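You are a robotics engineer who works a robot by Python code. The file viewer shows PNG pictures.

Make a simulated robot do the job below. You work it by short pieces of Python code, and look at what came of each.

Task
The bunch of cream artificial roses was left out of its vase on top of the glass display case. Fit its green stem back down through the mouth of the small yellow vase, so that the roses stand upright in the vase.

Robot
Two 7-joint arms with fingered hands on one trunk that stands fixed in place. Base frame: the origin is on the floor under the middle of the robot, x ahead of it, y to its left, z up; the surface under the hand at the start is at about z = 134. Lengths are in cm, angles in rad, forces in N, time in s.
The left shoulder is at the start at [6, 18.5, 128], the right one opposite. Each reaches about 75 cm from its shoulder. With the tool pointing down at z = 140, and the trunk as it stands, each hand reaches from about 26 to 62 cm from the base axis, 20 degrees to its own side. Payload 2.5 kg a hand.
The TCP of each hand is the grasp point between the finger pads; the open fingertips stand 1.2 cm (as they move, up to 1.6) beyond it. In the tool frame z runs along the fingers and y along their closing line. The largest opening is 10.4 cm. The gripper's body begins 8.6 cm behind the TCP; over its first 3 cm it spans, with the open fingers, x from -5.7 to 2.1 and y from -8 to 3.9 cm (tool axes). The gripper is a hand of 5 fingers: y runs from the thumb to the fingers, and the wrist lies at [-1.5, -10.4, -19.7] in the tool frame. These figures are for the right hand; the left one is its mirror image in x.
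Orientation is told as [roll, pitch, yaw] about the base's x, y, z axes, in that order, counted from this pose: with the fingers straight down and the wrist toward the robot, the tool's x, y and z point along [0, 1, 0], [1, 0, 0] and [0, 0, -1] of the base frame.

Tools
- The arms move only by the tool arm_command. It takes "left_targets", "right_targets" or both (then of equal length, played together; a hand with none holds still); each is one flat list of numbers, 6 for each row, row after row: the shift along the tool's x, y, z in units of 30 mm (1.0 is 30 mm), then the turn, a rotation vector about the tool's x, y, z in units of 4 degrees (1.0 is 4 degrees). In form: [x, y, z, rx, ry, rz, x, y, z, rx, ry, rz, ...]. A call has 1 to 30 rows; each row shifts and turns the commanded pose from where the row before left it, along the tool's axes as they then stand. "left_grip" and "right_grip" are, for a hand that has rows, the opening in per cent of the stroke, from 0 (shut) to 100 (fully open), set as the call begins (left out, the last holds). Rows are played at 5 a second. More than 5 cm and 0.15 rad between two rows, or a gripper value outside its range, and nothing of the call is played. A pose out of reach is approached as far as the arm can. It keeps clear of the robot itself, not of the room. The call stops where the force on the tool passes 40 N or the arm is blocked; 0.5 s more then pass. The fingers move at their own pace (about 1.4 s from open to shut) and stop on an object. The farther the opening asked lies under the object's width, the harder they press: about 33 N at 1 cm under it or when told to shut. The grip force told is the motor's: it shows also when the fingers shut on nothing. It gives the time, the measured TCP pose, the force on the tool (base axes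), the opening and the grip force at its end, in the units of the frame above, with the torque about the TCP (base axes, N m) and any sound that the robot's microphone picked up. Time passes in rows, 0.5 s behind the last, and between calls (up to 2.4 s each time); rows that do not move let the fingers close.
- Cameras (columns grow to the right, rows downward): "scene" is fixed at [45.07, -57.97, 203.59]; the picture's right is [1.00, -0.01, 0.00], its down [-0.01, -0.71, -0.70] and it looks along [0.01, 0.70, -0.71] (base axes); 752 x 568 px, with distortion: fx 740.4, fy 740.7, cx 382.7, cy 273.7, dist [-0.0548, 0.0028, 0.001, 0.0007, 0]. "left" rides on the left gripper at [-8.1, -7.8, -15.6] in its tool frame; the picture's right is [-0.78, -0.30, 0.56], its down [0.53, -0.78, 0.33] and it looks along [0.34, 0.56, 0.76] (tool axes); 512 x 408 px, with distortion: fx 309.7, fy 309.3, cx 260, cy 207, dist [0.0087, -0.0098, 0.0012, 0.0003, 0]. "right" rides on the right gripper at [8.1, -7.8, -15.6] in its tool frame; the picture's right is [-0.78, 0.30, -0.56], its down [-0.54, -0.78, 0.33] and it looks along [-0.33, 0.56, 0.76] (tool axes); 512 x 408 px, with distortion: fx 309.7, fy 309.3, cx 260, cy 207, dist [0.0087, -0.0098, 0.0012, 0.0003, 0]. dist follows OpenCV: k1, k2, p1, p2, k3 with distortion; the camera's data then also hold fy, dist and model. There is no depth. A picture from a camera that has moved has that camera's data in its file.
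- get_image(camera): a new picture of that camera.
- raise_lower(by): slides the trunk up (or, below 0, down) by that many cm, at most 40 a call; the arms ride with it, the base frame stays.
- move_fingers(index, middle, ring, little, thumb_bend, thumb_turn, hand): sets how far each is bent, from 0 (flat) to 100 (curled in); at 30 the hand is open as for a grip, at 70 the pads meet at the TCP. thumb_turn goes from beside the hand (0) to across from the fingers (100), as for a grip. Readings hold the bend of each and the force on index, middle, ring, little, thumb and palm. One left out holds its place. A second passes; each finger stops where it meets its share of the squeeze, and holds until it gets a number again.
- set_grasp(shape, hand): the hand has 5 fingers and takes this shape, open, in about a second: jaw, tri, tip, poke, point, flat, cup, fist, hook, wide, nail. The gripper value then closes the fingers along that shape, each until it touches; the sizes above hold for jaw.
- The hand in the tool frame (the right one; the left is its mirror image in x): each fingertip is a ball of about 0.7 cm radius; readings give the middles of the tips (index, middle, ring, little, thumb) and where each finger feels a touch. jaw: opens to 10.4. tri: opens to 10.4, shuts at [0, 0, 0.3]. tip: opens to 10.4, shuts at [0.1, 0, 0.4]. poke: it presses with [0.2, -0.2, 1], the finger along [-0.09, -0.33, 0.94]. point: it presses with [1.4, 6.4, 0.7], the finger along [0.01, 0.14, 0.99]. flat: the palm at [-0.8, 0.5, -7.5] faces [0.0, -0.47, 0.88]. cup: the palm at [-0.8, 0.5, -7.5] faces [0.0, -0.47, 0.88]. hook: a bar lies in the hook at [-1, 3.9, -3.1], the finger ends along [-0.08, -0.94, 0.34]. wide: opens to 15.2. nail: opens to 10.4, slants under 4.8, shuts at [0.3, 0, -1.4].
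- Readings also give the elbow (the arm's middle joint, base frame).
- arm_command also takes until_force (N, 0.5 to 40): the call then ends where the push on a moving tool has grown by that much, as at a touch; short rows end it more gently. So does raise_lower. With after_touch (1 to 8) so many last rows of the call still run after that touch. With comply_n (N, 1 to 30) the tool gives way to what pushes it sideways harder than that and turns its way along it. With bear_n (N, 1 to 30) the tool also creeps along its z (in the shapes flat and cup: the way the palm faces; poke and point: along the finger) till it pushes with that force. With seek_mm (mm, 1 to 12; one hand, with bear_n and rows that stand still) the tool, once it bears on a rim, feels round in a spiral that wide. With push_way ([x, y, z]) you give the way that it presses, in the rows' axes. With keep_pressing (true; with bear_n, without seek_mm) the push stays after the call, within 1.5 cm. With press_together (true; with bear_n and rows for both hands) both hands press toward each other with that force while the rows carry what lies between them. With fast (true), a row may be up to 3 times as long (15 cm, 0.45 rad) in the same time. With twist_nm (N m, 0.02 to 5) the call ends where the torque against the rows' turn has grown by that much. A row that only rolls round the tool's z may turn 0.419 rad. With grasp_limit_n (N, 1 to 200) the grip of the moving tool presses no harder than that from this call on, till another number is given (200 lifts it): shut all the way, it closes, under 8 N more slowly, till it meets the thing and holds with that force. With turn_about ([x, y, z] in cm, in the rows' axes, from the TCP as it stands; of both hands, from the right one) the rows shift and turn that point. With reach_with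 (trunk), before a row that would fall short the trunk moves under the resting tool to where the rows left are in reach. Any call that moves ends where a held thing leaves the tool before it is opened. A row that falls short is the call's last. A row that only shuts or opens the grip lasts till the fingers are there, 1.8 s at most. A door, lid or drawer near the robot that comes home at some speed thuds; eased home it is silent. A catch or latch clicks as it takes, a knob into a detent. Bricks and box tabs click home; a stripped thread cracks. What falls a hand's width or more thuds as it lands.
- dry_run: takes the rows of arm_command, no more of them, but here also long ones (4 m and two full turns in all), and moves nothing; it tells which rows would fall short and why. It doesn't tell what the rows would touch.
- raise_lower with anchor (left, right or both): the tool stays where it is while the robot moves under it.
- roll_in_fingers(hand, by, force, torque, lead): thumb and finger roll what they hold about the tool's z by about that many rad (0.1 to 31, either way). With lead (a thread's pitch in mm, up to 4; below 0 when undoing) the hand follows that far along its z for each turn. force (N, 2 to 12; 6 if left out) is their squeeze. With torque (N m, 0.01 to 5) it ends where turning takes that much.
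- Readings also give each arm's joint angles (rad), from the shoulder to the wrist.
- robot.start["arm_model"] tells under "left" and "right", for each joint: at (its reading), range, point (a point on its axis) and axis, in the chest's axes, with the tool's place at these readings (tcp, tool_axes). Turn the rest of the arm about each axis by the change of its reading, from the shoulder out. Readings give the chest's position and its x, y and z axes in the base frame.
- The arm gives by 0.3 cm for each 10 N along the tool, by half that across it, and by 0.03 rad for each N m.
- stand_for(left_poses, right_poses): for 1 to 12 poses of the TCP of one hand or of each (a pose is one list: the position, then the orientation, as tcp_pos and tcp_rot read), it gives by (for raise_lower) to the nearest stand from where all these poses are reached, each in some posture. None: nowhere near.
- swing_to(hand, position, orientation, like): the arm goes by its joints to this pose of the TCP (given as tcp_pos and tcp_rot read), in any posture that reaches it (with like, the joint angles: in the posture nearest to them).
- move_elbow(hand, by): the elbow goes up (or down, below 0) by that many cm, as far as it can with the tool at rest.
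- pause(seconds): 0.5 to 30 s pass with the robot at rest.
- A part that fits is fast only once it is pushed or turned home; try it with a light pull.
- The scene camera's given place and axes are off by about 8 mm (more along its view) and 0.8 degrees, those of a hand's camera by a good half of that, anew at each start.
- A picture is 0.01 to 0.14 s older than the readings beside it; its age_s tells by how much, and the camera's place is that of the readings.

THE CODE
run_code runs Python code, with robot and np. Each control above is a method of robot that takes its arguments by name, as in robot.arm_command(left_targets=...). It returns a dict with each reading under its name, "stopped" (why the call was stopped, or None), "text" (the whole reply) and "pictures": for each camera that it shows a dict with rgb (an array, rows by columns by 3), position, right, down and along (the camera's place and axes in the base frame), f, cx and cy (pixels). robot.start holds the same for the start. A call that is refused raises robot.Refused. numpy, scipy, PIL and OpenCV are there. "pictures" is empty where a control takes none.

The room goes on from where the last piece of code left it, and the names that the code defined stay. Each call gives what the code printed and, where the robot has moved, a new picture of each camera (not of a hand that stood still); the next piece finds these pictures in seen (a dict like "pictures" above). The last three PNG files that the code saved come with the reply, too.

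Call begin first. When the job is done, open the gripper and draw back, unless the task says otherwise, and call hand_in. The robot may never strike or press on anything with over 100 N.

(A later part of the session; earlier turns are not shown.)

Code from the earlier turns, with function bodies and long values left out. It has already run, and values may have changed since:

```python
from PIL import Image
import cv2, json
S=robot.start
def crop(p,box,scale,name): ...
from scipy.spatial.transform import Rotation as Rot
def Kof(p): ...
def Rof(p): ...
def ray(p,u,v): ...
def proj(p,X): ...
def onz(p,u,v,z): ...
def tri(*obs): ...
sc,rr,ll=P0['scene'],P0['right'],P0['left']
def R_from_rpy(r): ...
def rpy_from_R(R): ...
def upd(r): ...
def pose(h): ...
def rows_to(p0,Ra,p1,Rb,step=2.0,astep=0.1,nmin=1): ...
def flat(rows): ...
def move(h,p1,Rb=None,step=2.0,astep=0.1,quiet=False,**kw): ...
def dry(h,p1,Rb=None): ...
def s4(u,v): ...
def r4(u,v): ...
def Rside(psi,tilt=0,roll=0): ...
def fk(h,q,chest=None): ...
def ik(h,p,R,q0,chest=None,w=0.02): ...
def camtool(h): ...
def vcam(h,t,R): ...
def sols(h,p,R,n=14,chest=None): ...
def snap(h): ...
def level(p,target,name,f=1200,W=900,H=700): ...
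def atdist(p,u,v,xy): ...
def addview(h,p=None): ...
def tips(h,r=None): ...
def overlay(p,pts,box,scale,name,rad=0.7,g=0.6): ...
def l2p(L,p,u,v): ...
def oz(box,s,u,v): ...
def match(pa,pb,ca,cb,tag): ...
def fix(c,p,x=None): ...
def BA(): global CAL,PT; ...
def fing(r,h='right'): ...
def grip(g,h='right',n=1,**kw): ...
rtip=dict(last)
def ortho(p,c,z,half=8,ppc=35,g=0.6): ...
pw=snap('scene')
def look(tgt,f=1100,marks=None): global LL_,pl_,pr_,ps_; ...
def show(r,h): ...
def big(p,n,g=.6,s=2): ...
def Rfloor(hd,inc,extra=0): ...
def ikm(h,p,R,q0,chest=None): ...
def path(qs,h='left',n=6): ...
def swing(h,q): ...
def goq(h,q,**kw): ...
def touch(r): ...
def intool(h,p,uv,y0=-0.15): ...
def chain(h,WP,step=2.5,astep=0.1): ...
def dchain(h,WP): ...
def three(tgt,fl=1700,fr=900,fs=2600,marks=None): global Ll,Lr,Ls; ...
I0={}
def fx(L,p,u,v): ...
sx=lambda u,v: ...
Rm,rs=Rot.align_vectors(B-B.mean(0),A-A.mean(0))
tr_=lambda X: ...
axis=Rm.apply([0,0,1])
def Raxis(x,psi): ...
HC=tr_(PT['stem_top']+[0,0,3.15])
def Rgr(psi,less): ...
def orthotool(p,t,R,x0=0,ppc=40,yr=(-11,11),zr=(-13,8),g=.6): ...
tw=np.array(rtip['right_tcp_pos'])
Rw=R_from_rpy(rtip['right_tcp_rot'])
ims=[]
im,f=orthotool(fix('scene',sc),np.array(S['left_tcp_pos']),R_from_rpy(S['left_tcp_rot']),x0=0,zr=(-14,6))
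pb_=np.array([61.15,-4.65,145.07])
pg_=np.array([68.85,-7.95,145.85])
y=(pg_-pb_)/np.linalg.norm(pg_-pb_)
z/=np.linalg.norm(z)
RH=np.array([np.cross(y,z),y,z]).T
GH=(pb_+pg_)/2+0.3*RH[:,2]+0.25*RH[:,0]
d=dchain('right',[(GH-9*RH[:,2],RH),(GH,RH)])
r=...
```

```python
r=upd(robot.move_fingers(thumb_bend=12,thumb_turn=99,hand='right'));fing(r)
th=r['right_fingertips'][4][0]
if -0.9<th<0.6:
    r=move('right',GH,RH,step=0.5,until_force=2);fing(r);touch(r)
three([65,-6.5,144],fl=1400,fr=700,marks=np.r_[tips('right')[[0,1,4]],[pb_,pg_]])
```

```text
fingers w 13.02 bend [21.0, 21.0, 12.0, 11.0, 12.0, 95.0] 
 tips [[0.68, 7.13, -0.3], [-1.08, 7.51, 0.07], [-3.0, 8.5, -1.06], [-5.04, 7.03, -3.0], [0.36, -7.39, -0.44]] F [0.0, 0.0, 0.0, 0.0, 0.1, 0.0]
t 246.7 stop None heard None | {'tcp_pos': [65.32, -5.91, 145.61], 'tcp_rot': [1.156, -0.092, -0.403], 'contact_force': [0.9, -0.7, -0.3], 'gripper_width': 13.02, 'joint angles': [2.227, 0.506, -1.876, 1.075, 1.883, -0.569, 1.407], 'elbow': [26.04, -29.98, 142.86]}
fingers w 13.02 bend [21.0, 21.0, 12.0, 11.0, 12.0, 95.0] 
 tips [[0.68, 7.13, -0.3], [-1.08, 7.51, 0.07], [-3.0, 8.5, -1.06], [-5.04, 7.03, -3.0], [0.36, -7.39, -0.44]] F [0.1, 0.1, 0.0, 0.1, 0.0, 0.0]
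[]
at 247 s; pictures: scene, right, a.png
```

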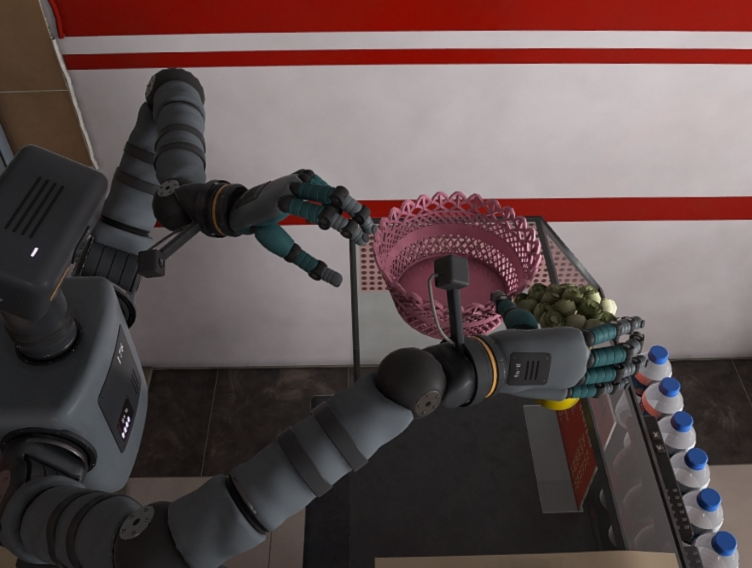

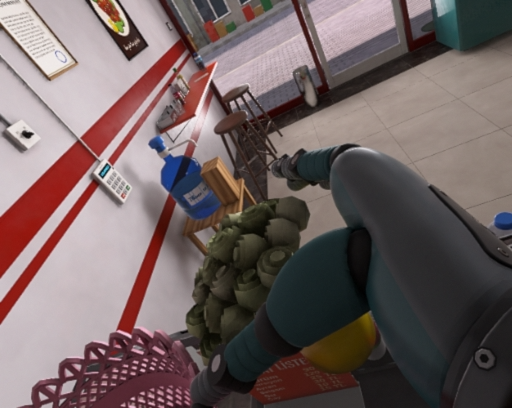

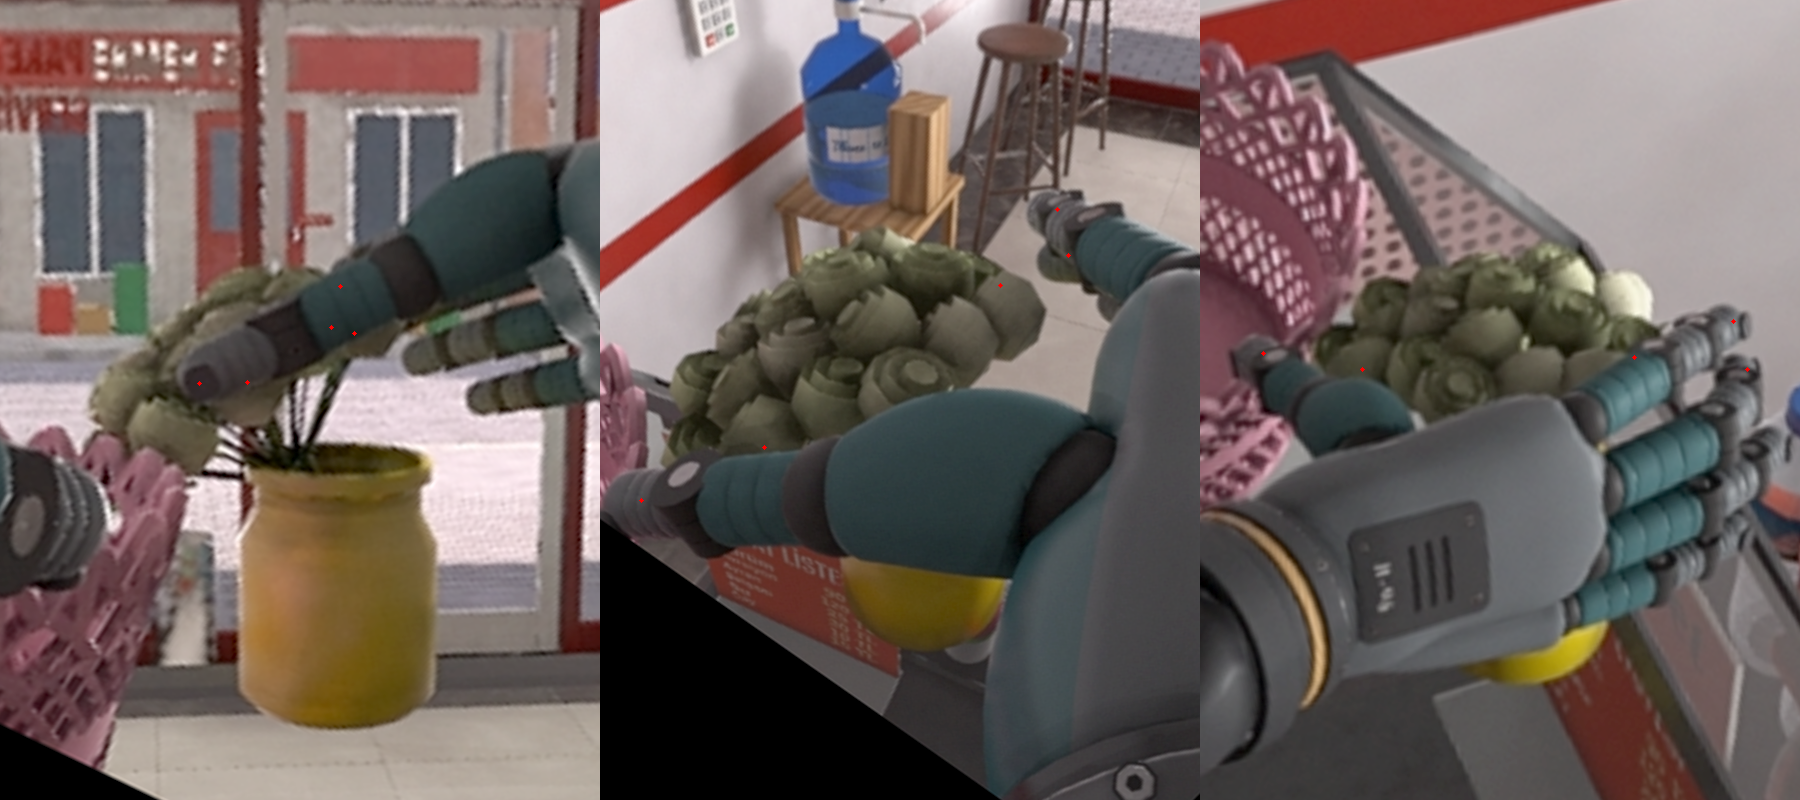

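```python
r=upd(robot.arm_command(right_targets=[-0.05,0,0,0,0,-0.3]*2,grasp_limit_n=4));show(r,'right');fing(r)
r=upd(robot.move_fingers(index=25,middle=26,thumb_bend=18,hand='right'));fing(r);touch(r)
r=upd(robot.pause(seconds=1));fing(r);touch(r)
three([65,-6.5,144],fl=1400,fr=700,marks=np.r_[tips('right')[[0,1,4]],[pb_,pg_]])
```

```text
t 248.2 stop None heard None | {'tcp_pos': [65.34, -6.07, 145.24], 'tcp_rot': [1.15, -0.131, -0.388], 'contact_force': [0.4, -0.6, 0.4], 'gripper_width': 12.23, 'joint angles': [2.215, 0.522, -1.871, 1.094, 1.871, -0.539, 1.377], 'elbow': [25.94, -29.99, 142.9]}
fingers w 12.23 bend [26.0, 21.0, 12.0, 11.0, 12.0, 95.0] 
 tips [[0.72, 6.32, 0.13], [-1.08, 7.51, 0.07], [-3.0, 8.5, -1.06], [-5.04, 7.03, -3.0], [0.36, -7.39, -0.44]] F [0.0, 0.0, 0.0, 0.0, 0.1, 0.0]
fingers w 11.11 bend [30.0, 25.0, 12.0, 11.0, 10.0, 96.0] 
 tips [[0.59, 6.01, 0.21], [-1.02, 6.79, 0.33], [-3.0, 8.5, -1.06], [-5.04, 7.03, -3.0], [0.38, -6.56, -0.16]] F [0.1, 0.0, 0.1, 0.0, 0.0, 0.0]
['left_mean force: [0.23, 0.15, -0.04]', 'right_mean force: [0.06, 0.21, 0.06]']
fingers w 11.0 bend [29.0, 26.0, 12.0, 11.0, 11.0, 96.0] 
 tips [[0.67, 5.84, 0.34], [-1.15, 6.65, 0.34], [-3.0, 8.5, -1.06], [-5.04, 7.03, -3.0], [0.38, -6.56, -0.16]] F [0.0, 0.1, 0.0, 0.0, 0.0, 0.1]
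['left_mean force: [-0.25, 0.0, 0.0]', 'right_mean force: [-0.07, 0.12, -0.42]']
at 251 s; pictures: scene, right, a.png
```

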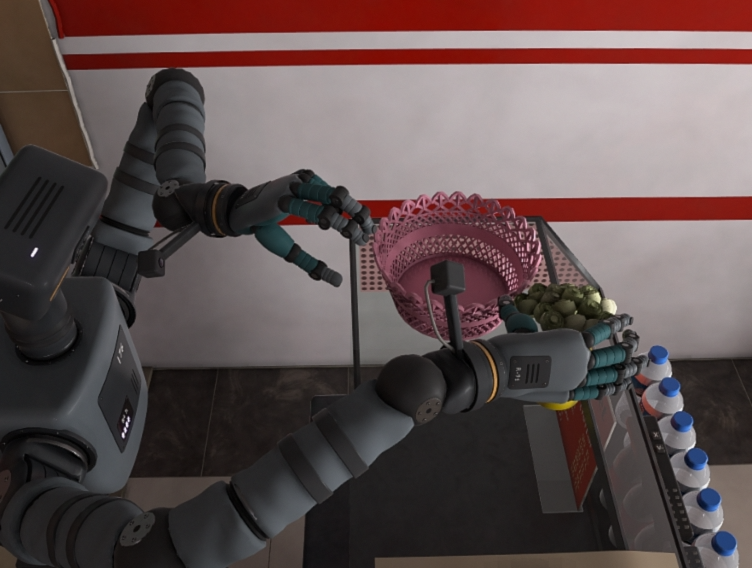

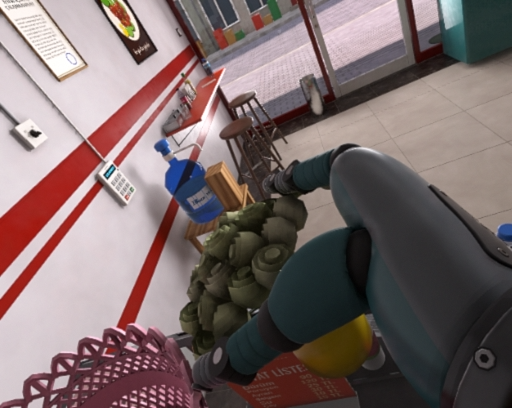

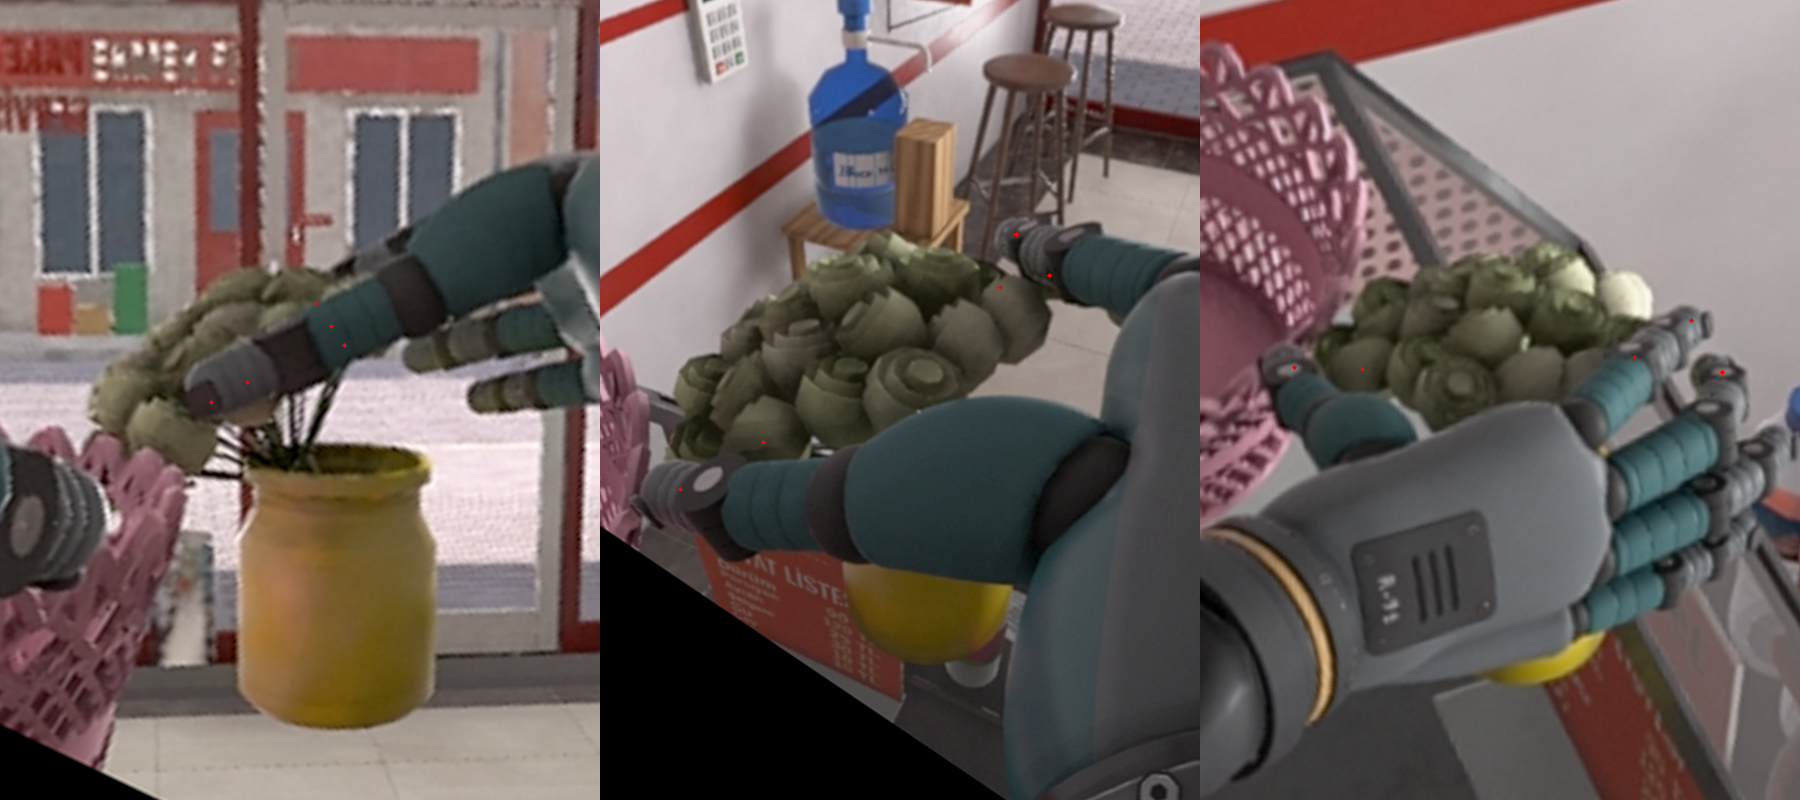

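```python
r=upd(robot.move_fingers(index=36,middle=40,thumb_bend=36,hand='right'));fing(r);touch(r)
r=upd(robot.pause(seconds=1.5));fing(r);touch(r)
three([65,-6.5,144],fl=1400,fr=700,marks=np.r_[tips('right')[[0,1,4]],[pb_,pg_]])
```

```text
fingers w 10.48 bend [30.0, 33.0, 12.0, 11.0, 18.0, 98.0] 
 tips [[0.61, 6.06, 0.19], [-1.13, 5.46, 0.47], [-3.0, 8.5, -1.06], [-5.04, 7.03, -3.0], [0.09, -5.95, 0.08]] F [0.0, 0.2, 0.0, 0.1, 0.1, 0.0]
['left_mean force: [0.06, 0.06, 0.06]', 'right_mean force: [0.28, -0.1, 0.06]']
fingers w 10.47 bend [30.0, 35.0, 12.0, 11.0, 18.0, 97.0] 
 tips [[0.61, 6.06, 0.19], [-1.03, 5.24, 0.67], [-3.0, 8.5, -1.06], [-5.04, 7.03, -3.0], [0.09, -5.95, 0.08]] F [0.0, 0.2, 0.0, 0.1, 0.0, 0.0]
['left_mean force: [0.05, -0.05, 0.02]', 'right_mean force: [0.16, 0.11, 0.24]']
at 254 s; pictures: scene, right, a.png
```

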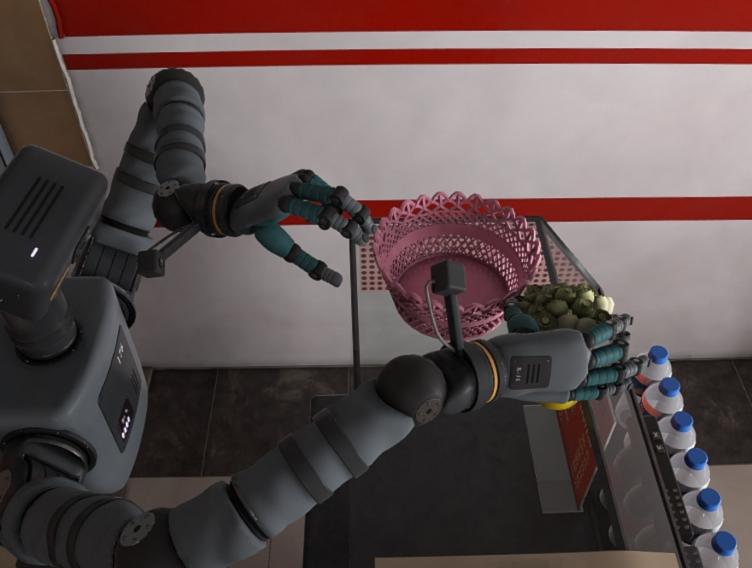

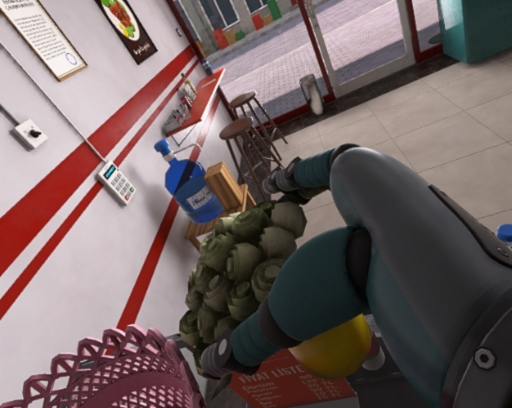

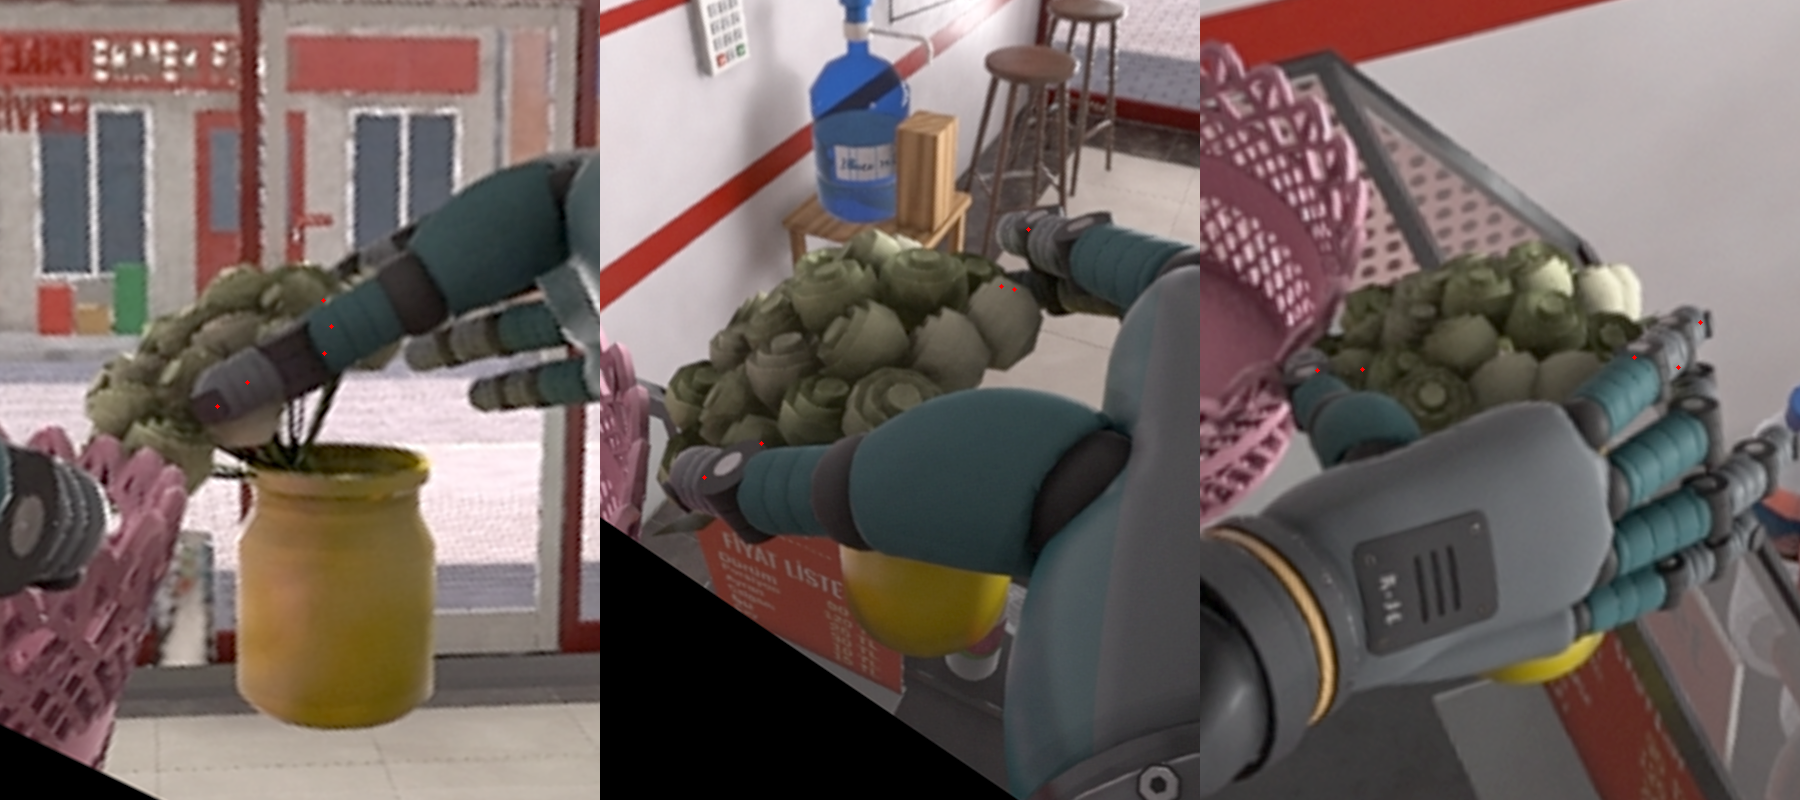

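```python
r=upd(robot.arm_command(right_targets=[-0.05,0,0,0,0,0],grasp_limit_n=7));fing(r);touch(r)
r=upd(robot.move_fingers(index=42,thumb_bend=42,hand='right'));fing(r);touch(r)
r=upd(robot.pause(seconds=1.0));fing(r);touch(r)
three([65,-6.5,144],fl=1400,fr=700,marks=np.r_[tips('right')[[0,1,4]],[pb_,pg_]])
```

```text
fingers w 10.36 bend [30.0, 37.0, 12.0, 11.0, 20.0, 97.0] 
 tips [[0.61, 6.06, 0.19], [-1.06, 4.97, 0.5], [-3.0, 8.5, -1.06], [-5.04, 7.03, -3.0], [0.16, -5.9, 0.09]] F [0.0, 0.1, 0.0, 0.0, 0.3, 0.1]
['right_touch: [-, -, -, -, [-0.4, -5.26, -0.34]]']
fingers w 10.26 bend [32.0, 39.0, 12.0, 11.0, 20.0, 98.0] 
 tips [[0.7, 5.89, 0.38], [-1.15, 4.66, 0.39], [-3.0, 8.5, -1.06], [-5.04, 7.03, -3.0], [-0.01, -5.94, 0.07]] F [0.0, 0.2, 0.1, 0.0, 0.2, 0.0]
['left_mean force: [-0.04, -0.14, 0.2]', 'right_mean force: [-0.17, -0.01, 0.14]', 'right_touch: [-, -, -, -, [-0.55, -5.3, -0.18]]']
fingers w 9.65 bend [35.0, 39.0, 12.0, 11.0, 37.0, 98.0] 
 tips [[0.68, 5.27, 0.39], [-1.15, 4.66, 0.39], [-3.0, 8.5, -1.06], [-5.04, 7.03, -3.0], [0.0, -5.93, 0.08]] F [0.3, 0.4, 0.0, 0.0, 0.3, 0.0]
['left_mean force: [-0.13, -0.27, 0.09]', 'right_mean force: [0.07, 0.03, 0.01]', 'right_touch: [-, -, -, -, [-0.53, -5.33, -0.03]]']
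at 257 s; pictures: scene, right, a.png
```

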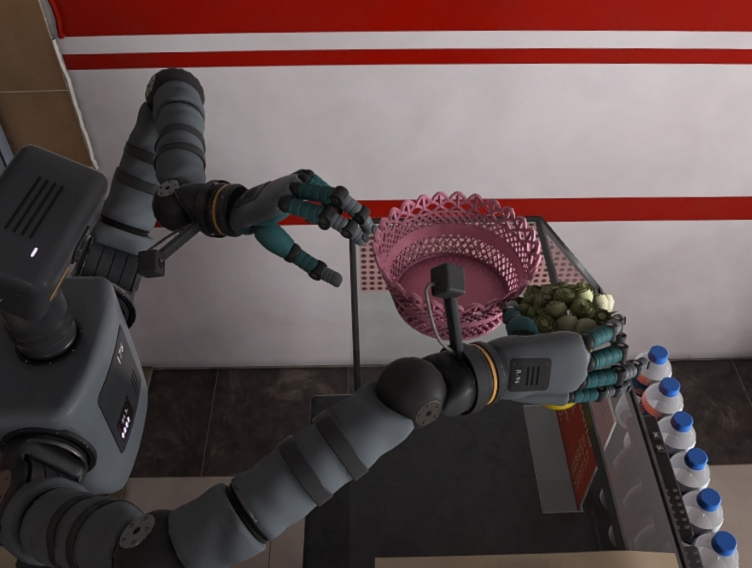

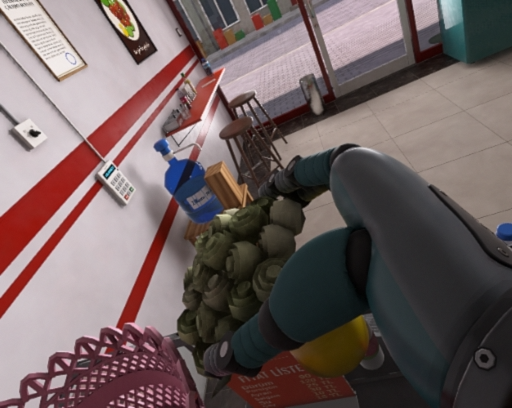

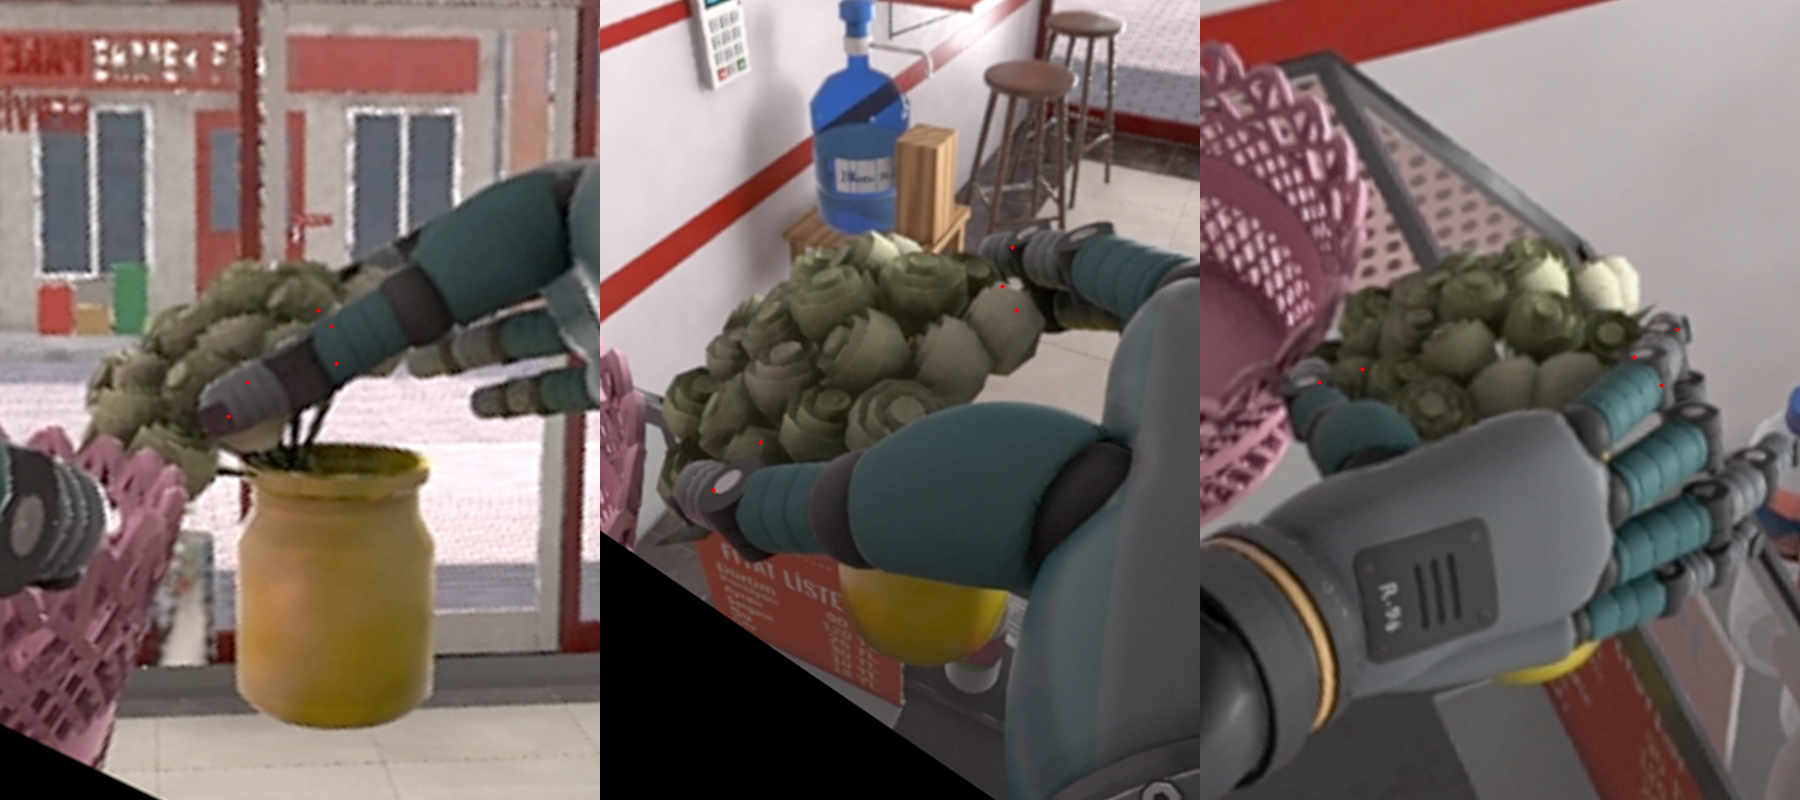

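```python
r=upd(robot.move_fingers(index=44,middle=44,thumb_bend=44,hand='right'));fing(r);touch(r)
r=upd(robot.pause(seconds=1.5));fing(r);touch(r)
three([65,-6.5,144],fl=1400,fr=700,marks=tips('right')[[0,1,4]])
```

```text
fingers w 9.44 bend [37.0, 44.0, 12.0, 11.0, 38.0, 98.0] 
 tips [[0.56, 4.95, 0.47], [-1.07, 4.15, 0.42], [-3.0, 8.5, -1.06], [-5.04, 7.03, -3.0], [-0.33, -6.0, 0.0]] F [2.2, 1.2, 0.1, 0.0, 2.2, 0.0]
['left_mean force: [-0.1, 0.1, -0.15]', 'right_mean force: [0.27, 0.04, 0.39]', 'right_touch: [[0.15, 4.5, 0.2], [-0.66, 3.73, 0.3], -, -, [-0.64, -5.48, -0.1]]']
fingers w 9.42 bend [37.0, 44.0, 12.0, 11.0, 38.0, 98.0] 
 tips [[0.56, 4.95, 0.47], [-1.03, 4.08, 0.28], [-3.0, 8.5, -1.06], [-5.04, 7.03, -3.0], [-0.33, -6.0, 0.0]] F [1.9, 0.8, 0.0, 0.0, 1.6, 0.0]
['left_mean force: [0.05, -0.11, 0.1]', 'right_mean force: [-0.27, -0.18, 1.09]', 'right_touch: [[0.18, 4.52, 0.22], [-0.61, 3.71, 0.29], -, -, [-0.6, -5.4, -0.12]]']
at 260 s; pictures: scene, a.png
```

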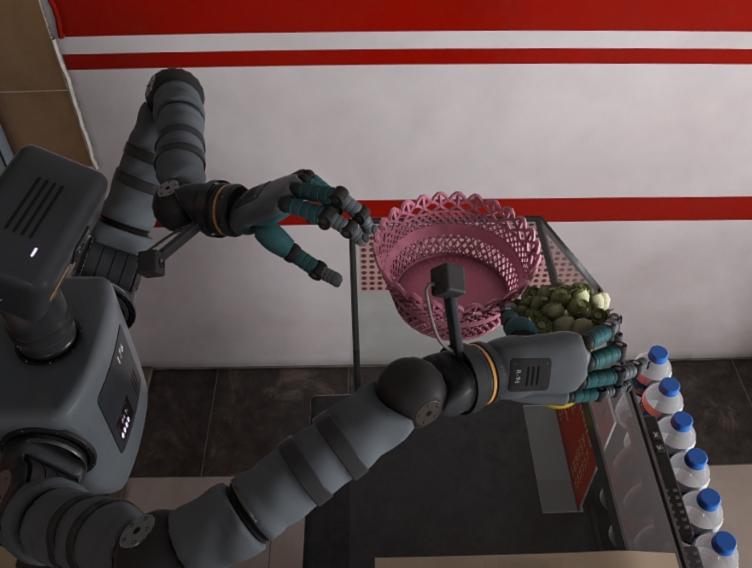

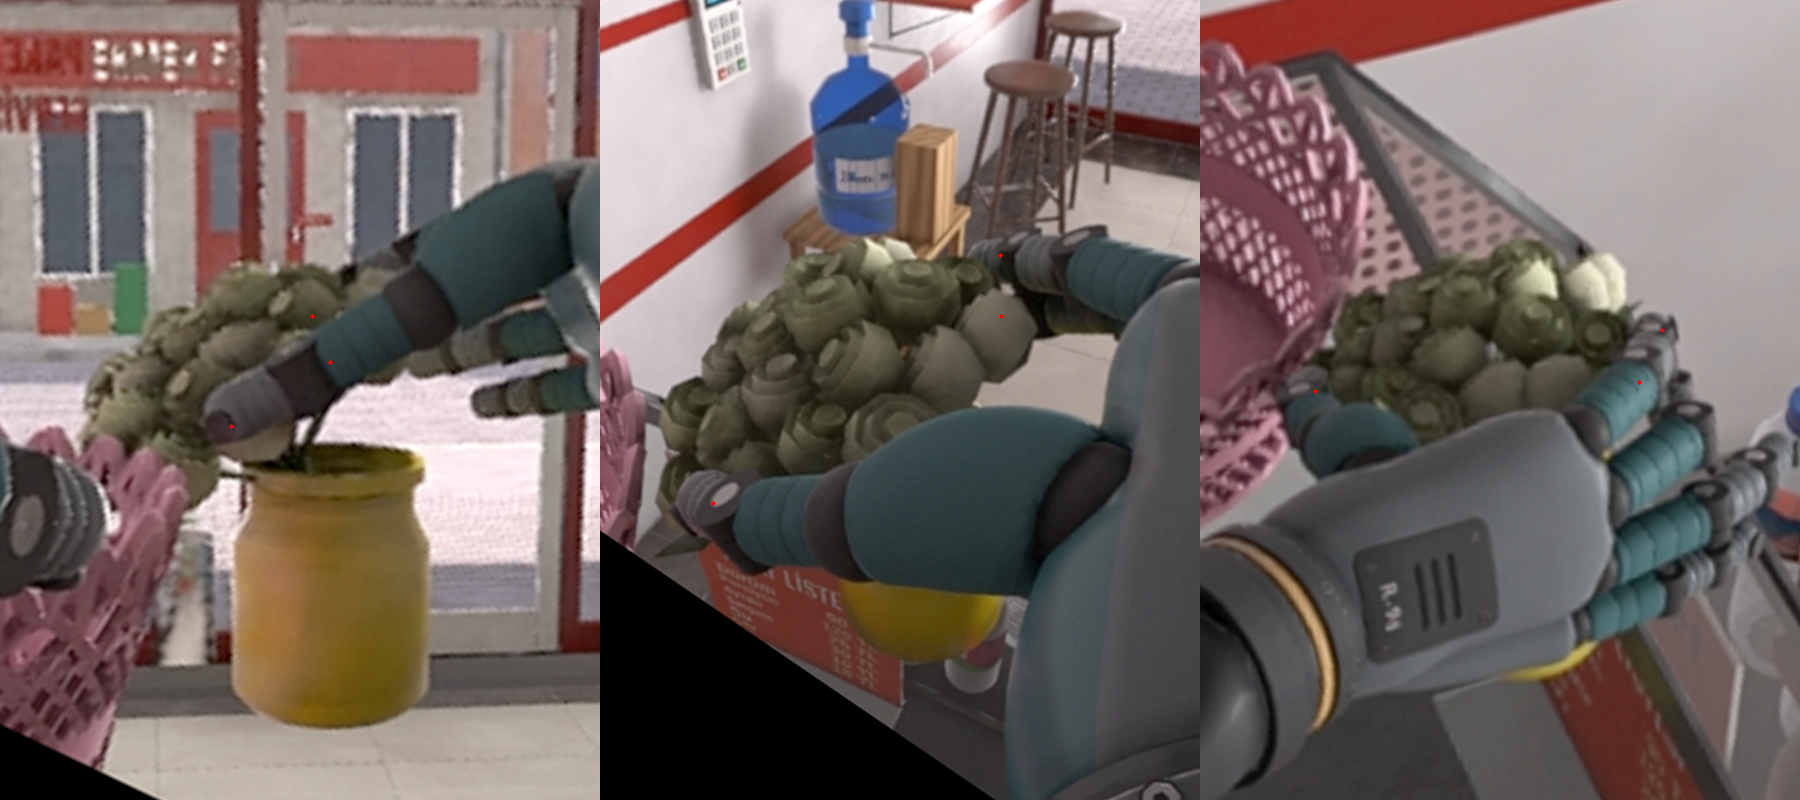

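```python
t,R=pose('right')
rows=[list(R.T@np.array([0,-0.1,1.5])/3/6)+[0,0,0]]*6+[[0]*6]*3
r=upd(robot.arm_command(right_targets=flat(rows)));show(r,'right');fing(r);touch(r)
three([65,-6.5,144],fl=1400,fr=700,marks=tips('right')[[0,1,4]])
```

```text
t 261.2 stop stopped in row 5 (right hand): the held thing left the tool; the commanded pose is now the measured one heard None | {'tcp_pos': [65.18, -6.3, 146.05], 'tcp_rot': [1.15, -0.129, -0.388], 'contact_force': [0.0, -0.8, -0.1], 'gripper_width': 8.71, 'joint angles': [2.213, 0.518, -1.847, 1.068, 1.883, -0.565, 1.349], 'elbow': [26.1, -30.41, 142.72]}
fingers w 8.71 bend [40.0, 44.0, 12.0, 11.0, 38.0, 98.0] 
 tips [[0.63, 4.49, 0.47], [-1.12, 4.13, 0.36], [-3.0, 8.5, -1.06], [-5.04, 7.03, -3.0], [-0.09, -5.73, 0.13]] F [0.2, 0.5, 0.1, 0.0, 0.6, 0.0]
['right_touch: [-, [-0.7, 3.66, 0.37], -, -, [-0.41, -5.15, 0.1]]']
at 261 s; pictures: scene, right, a.png
```

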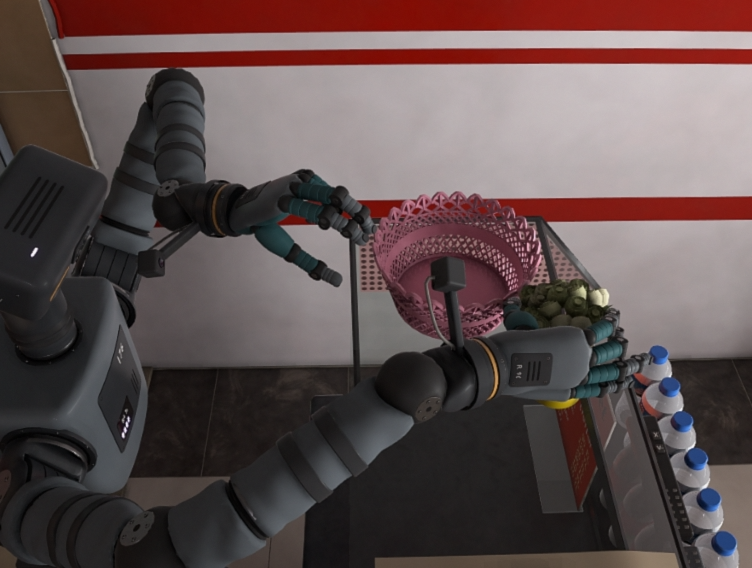

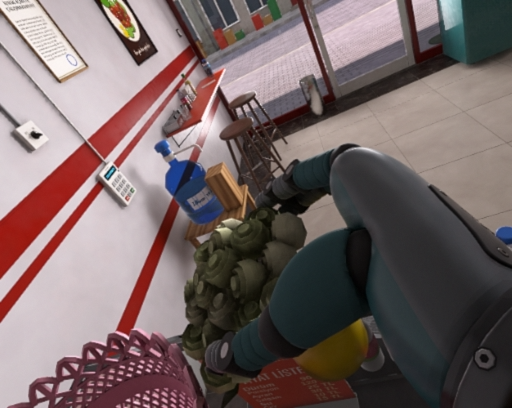

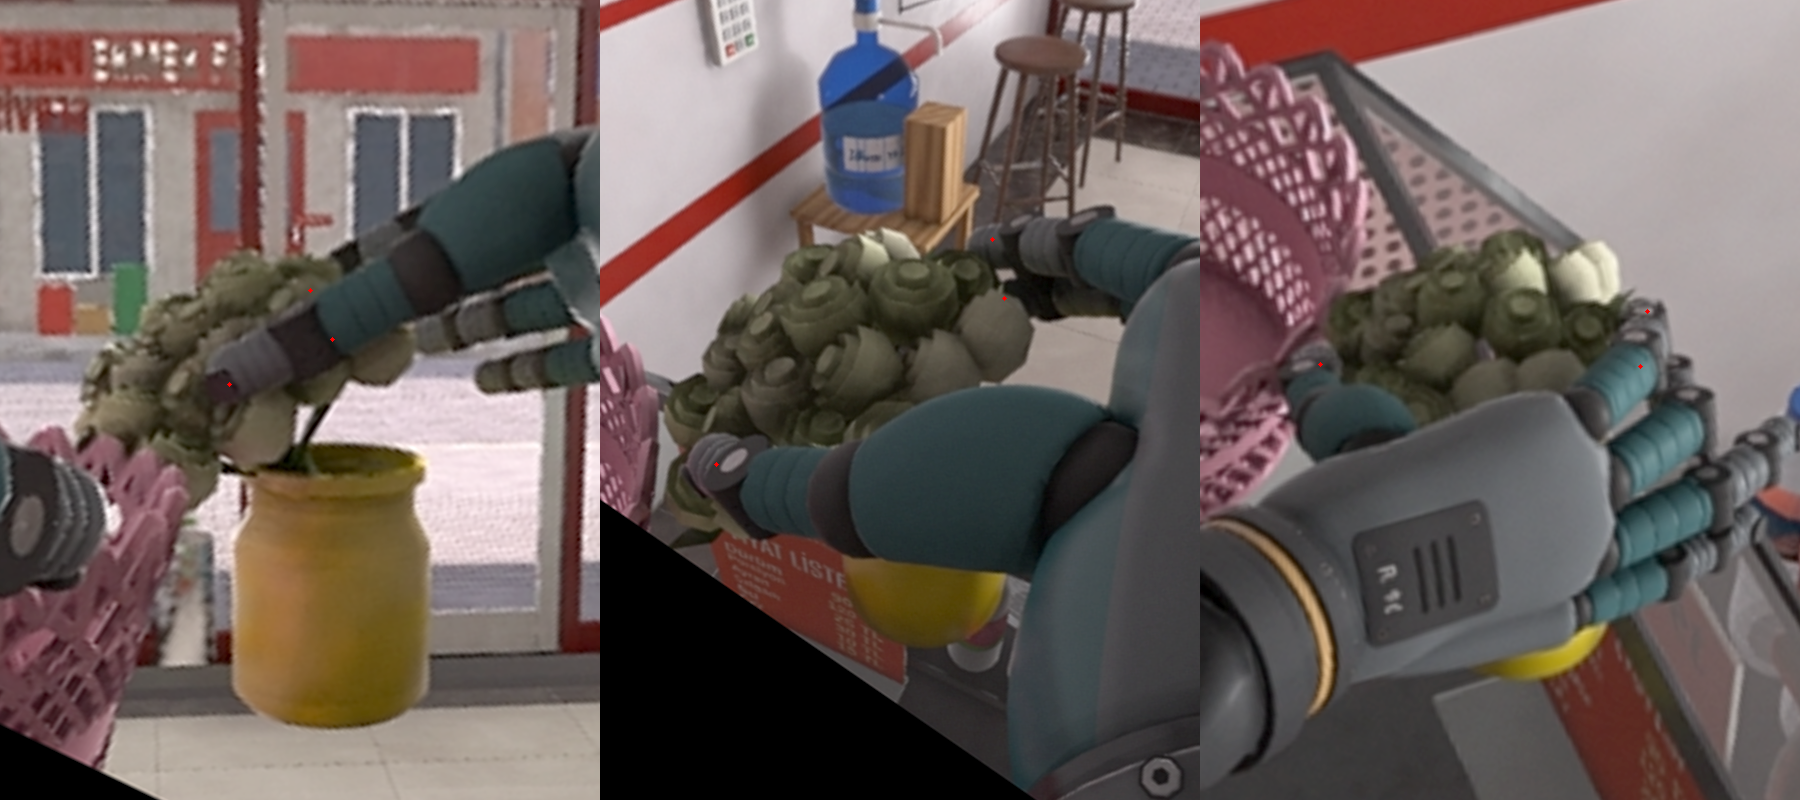

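```python
r=upd(robot.move_fingers(index=21,middle=21,thumb_bend=12,thumb_turn=98,hand='right'));fing(r)
r=upd(robot.arm_command(right_targets=[0]*6*3,grasp_limit_n=40));fing(r);touch(r)
t,R=pose('right')
r=move('right',t-9*R[:,2],R,step=0.7,until_force=2.5);fing(r)
three([65,-5.5,143],fl=1700,fr=1000,fs=3000)
```

```text
fingers w 12.08 bend [29.0, 31.0, 12.0, 11.0, 13.0, 94.0] 
 tips [[0.67, 6.17, 0.04], [-1.11, 5.94, 0.19], [-3.0, 8.5, -1.06], [-5.04, 7.03, -3.0], [0.41, -7.24, -0.47]] F [0.0, 0.1, 0.0, 0.1, 0.0, 0.0]
fingers w 13.14 bend [20.0, 21.0, 12.0, 11.0, 6.0, 99.0] 
 tips [[0.86, 7.21, -0.32], [-1.08, 7.41, 0.16], [-3.0, 8.5, -1.06], [-5.04, 7.03, -3.0], [0.41, -7.44, -0.51]] F [0.0, 0.0, 0.0, 0.0, 0.0, 0.0]
['left_mean force: [-0.03, 0.1, -0.1]', 'right_mean force: [0.27, 0.26, -0.04]']
t 268.3 stop None heard None | {'tcp_pos': [61.63, -13.62, 149.71], 'tcp_rot': [1.151, -0.129, -0.388], 'contact_force': [0.8, 0.5, -1.0], 'gripper_width': 13.09, 'joint angles': [2.265, 0.702, -1.73, 1.101, 1.95, -0.742, 1.183], 'elbow': [23.12, -34.3, 142.43]}
fingers w 13.09 bend [20.0, 21.0, 12.0, 11.0, 6.0, 99.0] 
 tips [[0.86, 7.21, -0.32], [-1.08, 7.41, 0.16], [-3.0, 8.5, -1.06], [-5.04, 7.03, -3.0], [0.41, -7.44, -0.51]] F [0.0, 0.1, 0.1, 0.0, 0.1, 0.0]
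at 268 s; pictures: scene, right, a.png
```

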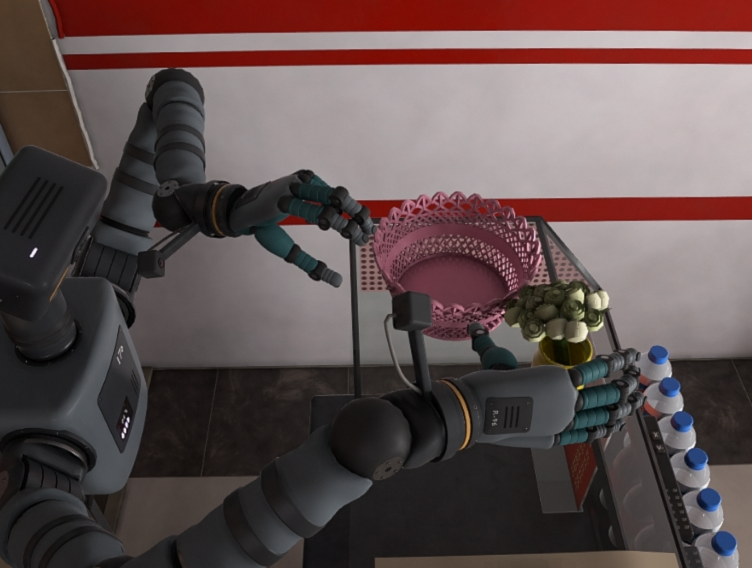

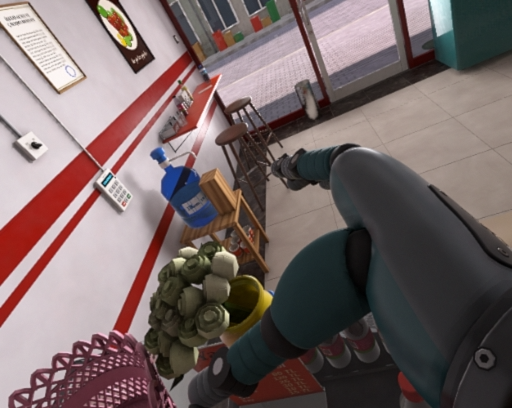

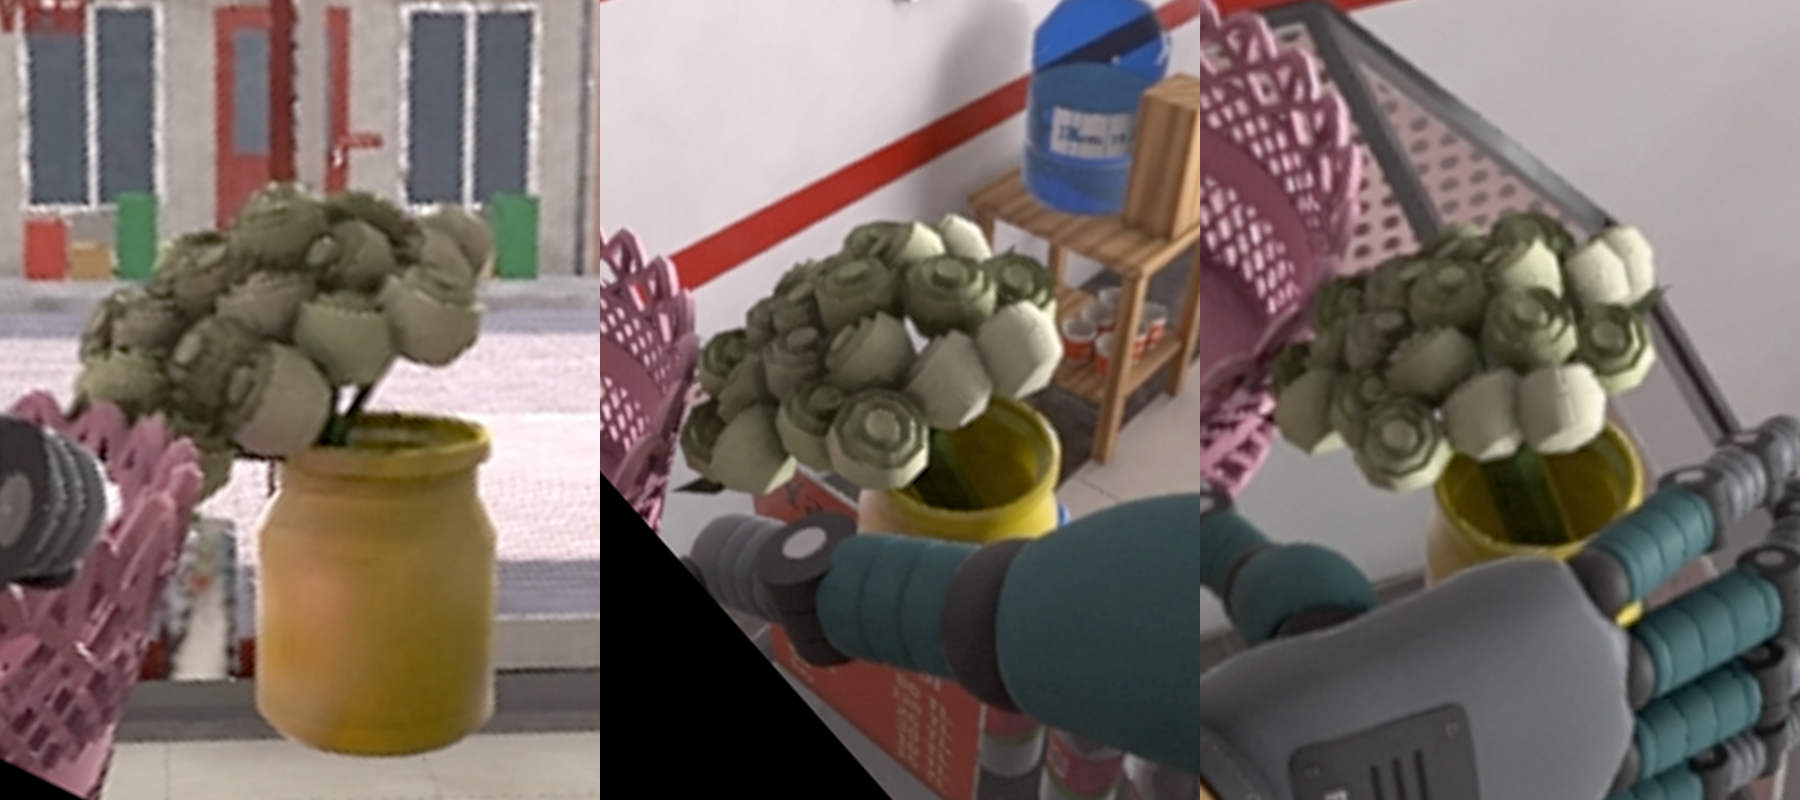

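```python
def fitb(obs):
    global tr_,axis,Rm
    F={}
    for n,o in obs.items(): F[n],e=tri(*o);print(n,F[n],e)
    A=np.array([I0[k] for k in F]);B=np.array([F[k] for k in F]);Am,Bm=A.mean(0),B.mean(0)
    Rm,_=Rot.align_vectors(B-Bm,A-Am);Rm_=Rm;tr_=lambda X:Rm_.apply(X-Am)+Bm
    axis=Rm.apply([0,0,1]);print('res',np.abs(tr_(A)-B).max().round(2),'lean',np.degrees(np.arccos(axis[2])).round(1),'toward',np.degrees(np.arctan2(axis[1],axis[0])).round(),'top',tr_(PT['stem_top']).round(2),'bot',tr_(PT['stem_bot']).round(2))
fitb(dict(b=[(Lr,153,447),(Ls,115,415),(Ll,280,398)],c=[(Lr,220,420),(Ll,345,340)],d=[(Lr,280,440),(Ls,200,440),(Ll,432,315)],e=[(Lr,350,380),(Ls,282,413)],f=[(Lr,420,347),(Ls,362,408)],g=[(Lr,420,290),(Ls,410,348)]))
print('vase',tri((Ll,380,437),(Lr,360,468),(Ls,338,487)))
for k in 'abcdefgh': print(k,tr_(I0[k]).round(2))
print('basket rim',tri((Ll,200,455),(Ls,120,310)),[onz(Ls,*uv,143.3).round(1) for uv in[(30,480),(70,400),(110,330),(140,270),(158,200)]])
```

```text
b [ 60.03  -4.73 143.88] [0.18, 0.24, 0.08]
c [ 61.23  -6.18 145.04] [0.05, 0.05]
d [ 61.22  -8.18 145.6 ] [0.04, 0.04, 0.04]
e [ 63.26  -8.68 146.45] [0.05, 0.05]
f [ 65.21  -9.35 146.62] [0.1, 0.1]
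g [ 67.14  -7.92 146.73] [0.09, 0.09]
res 0.24 lean 28.2 toward 112.0 top [ 65.05  -6.15 141.89] bot [ 66.3   -9.35 135.37]
vase (array([ 65.17,  -7.7 , 141.8 ]), [0.25, 0.17, 0.13])
a [ 60.66  -2.54 142.44]
b [ 60.05  -4.58 143.78]
c [ 61.07  -6.3  145.15]
d [ 61.25  -8.21 145.61]
e [ 63.5   -8.63 146.37]
f [ 65.18  -9.37 146.73]
g [ 67.05  -7.96 146.69]
h [ 68.4   -5.33 146.16]
basket rim (array([ 61.05,  -2.14, 143.24]), [1.09, 1.09]) [array([ 57.1,  -5.9, 143.3]), array([ 59. ,  -3.5, 143.3]), array([ 60.9,  -1.4, 143.3]), array([ 62.5,   0.6, 143.3]), array([ 63.9,   3.2, 143.3])]
at 268 s; pictures: none, as the robot has not moved
```

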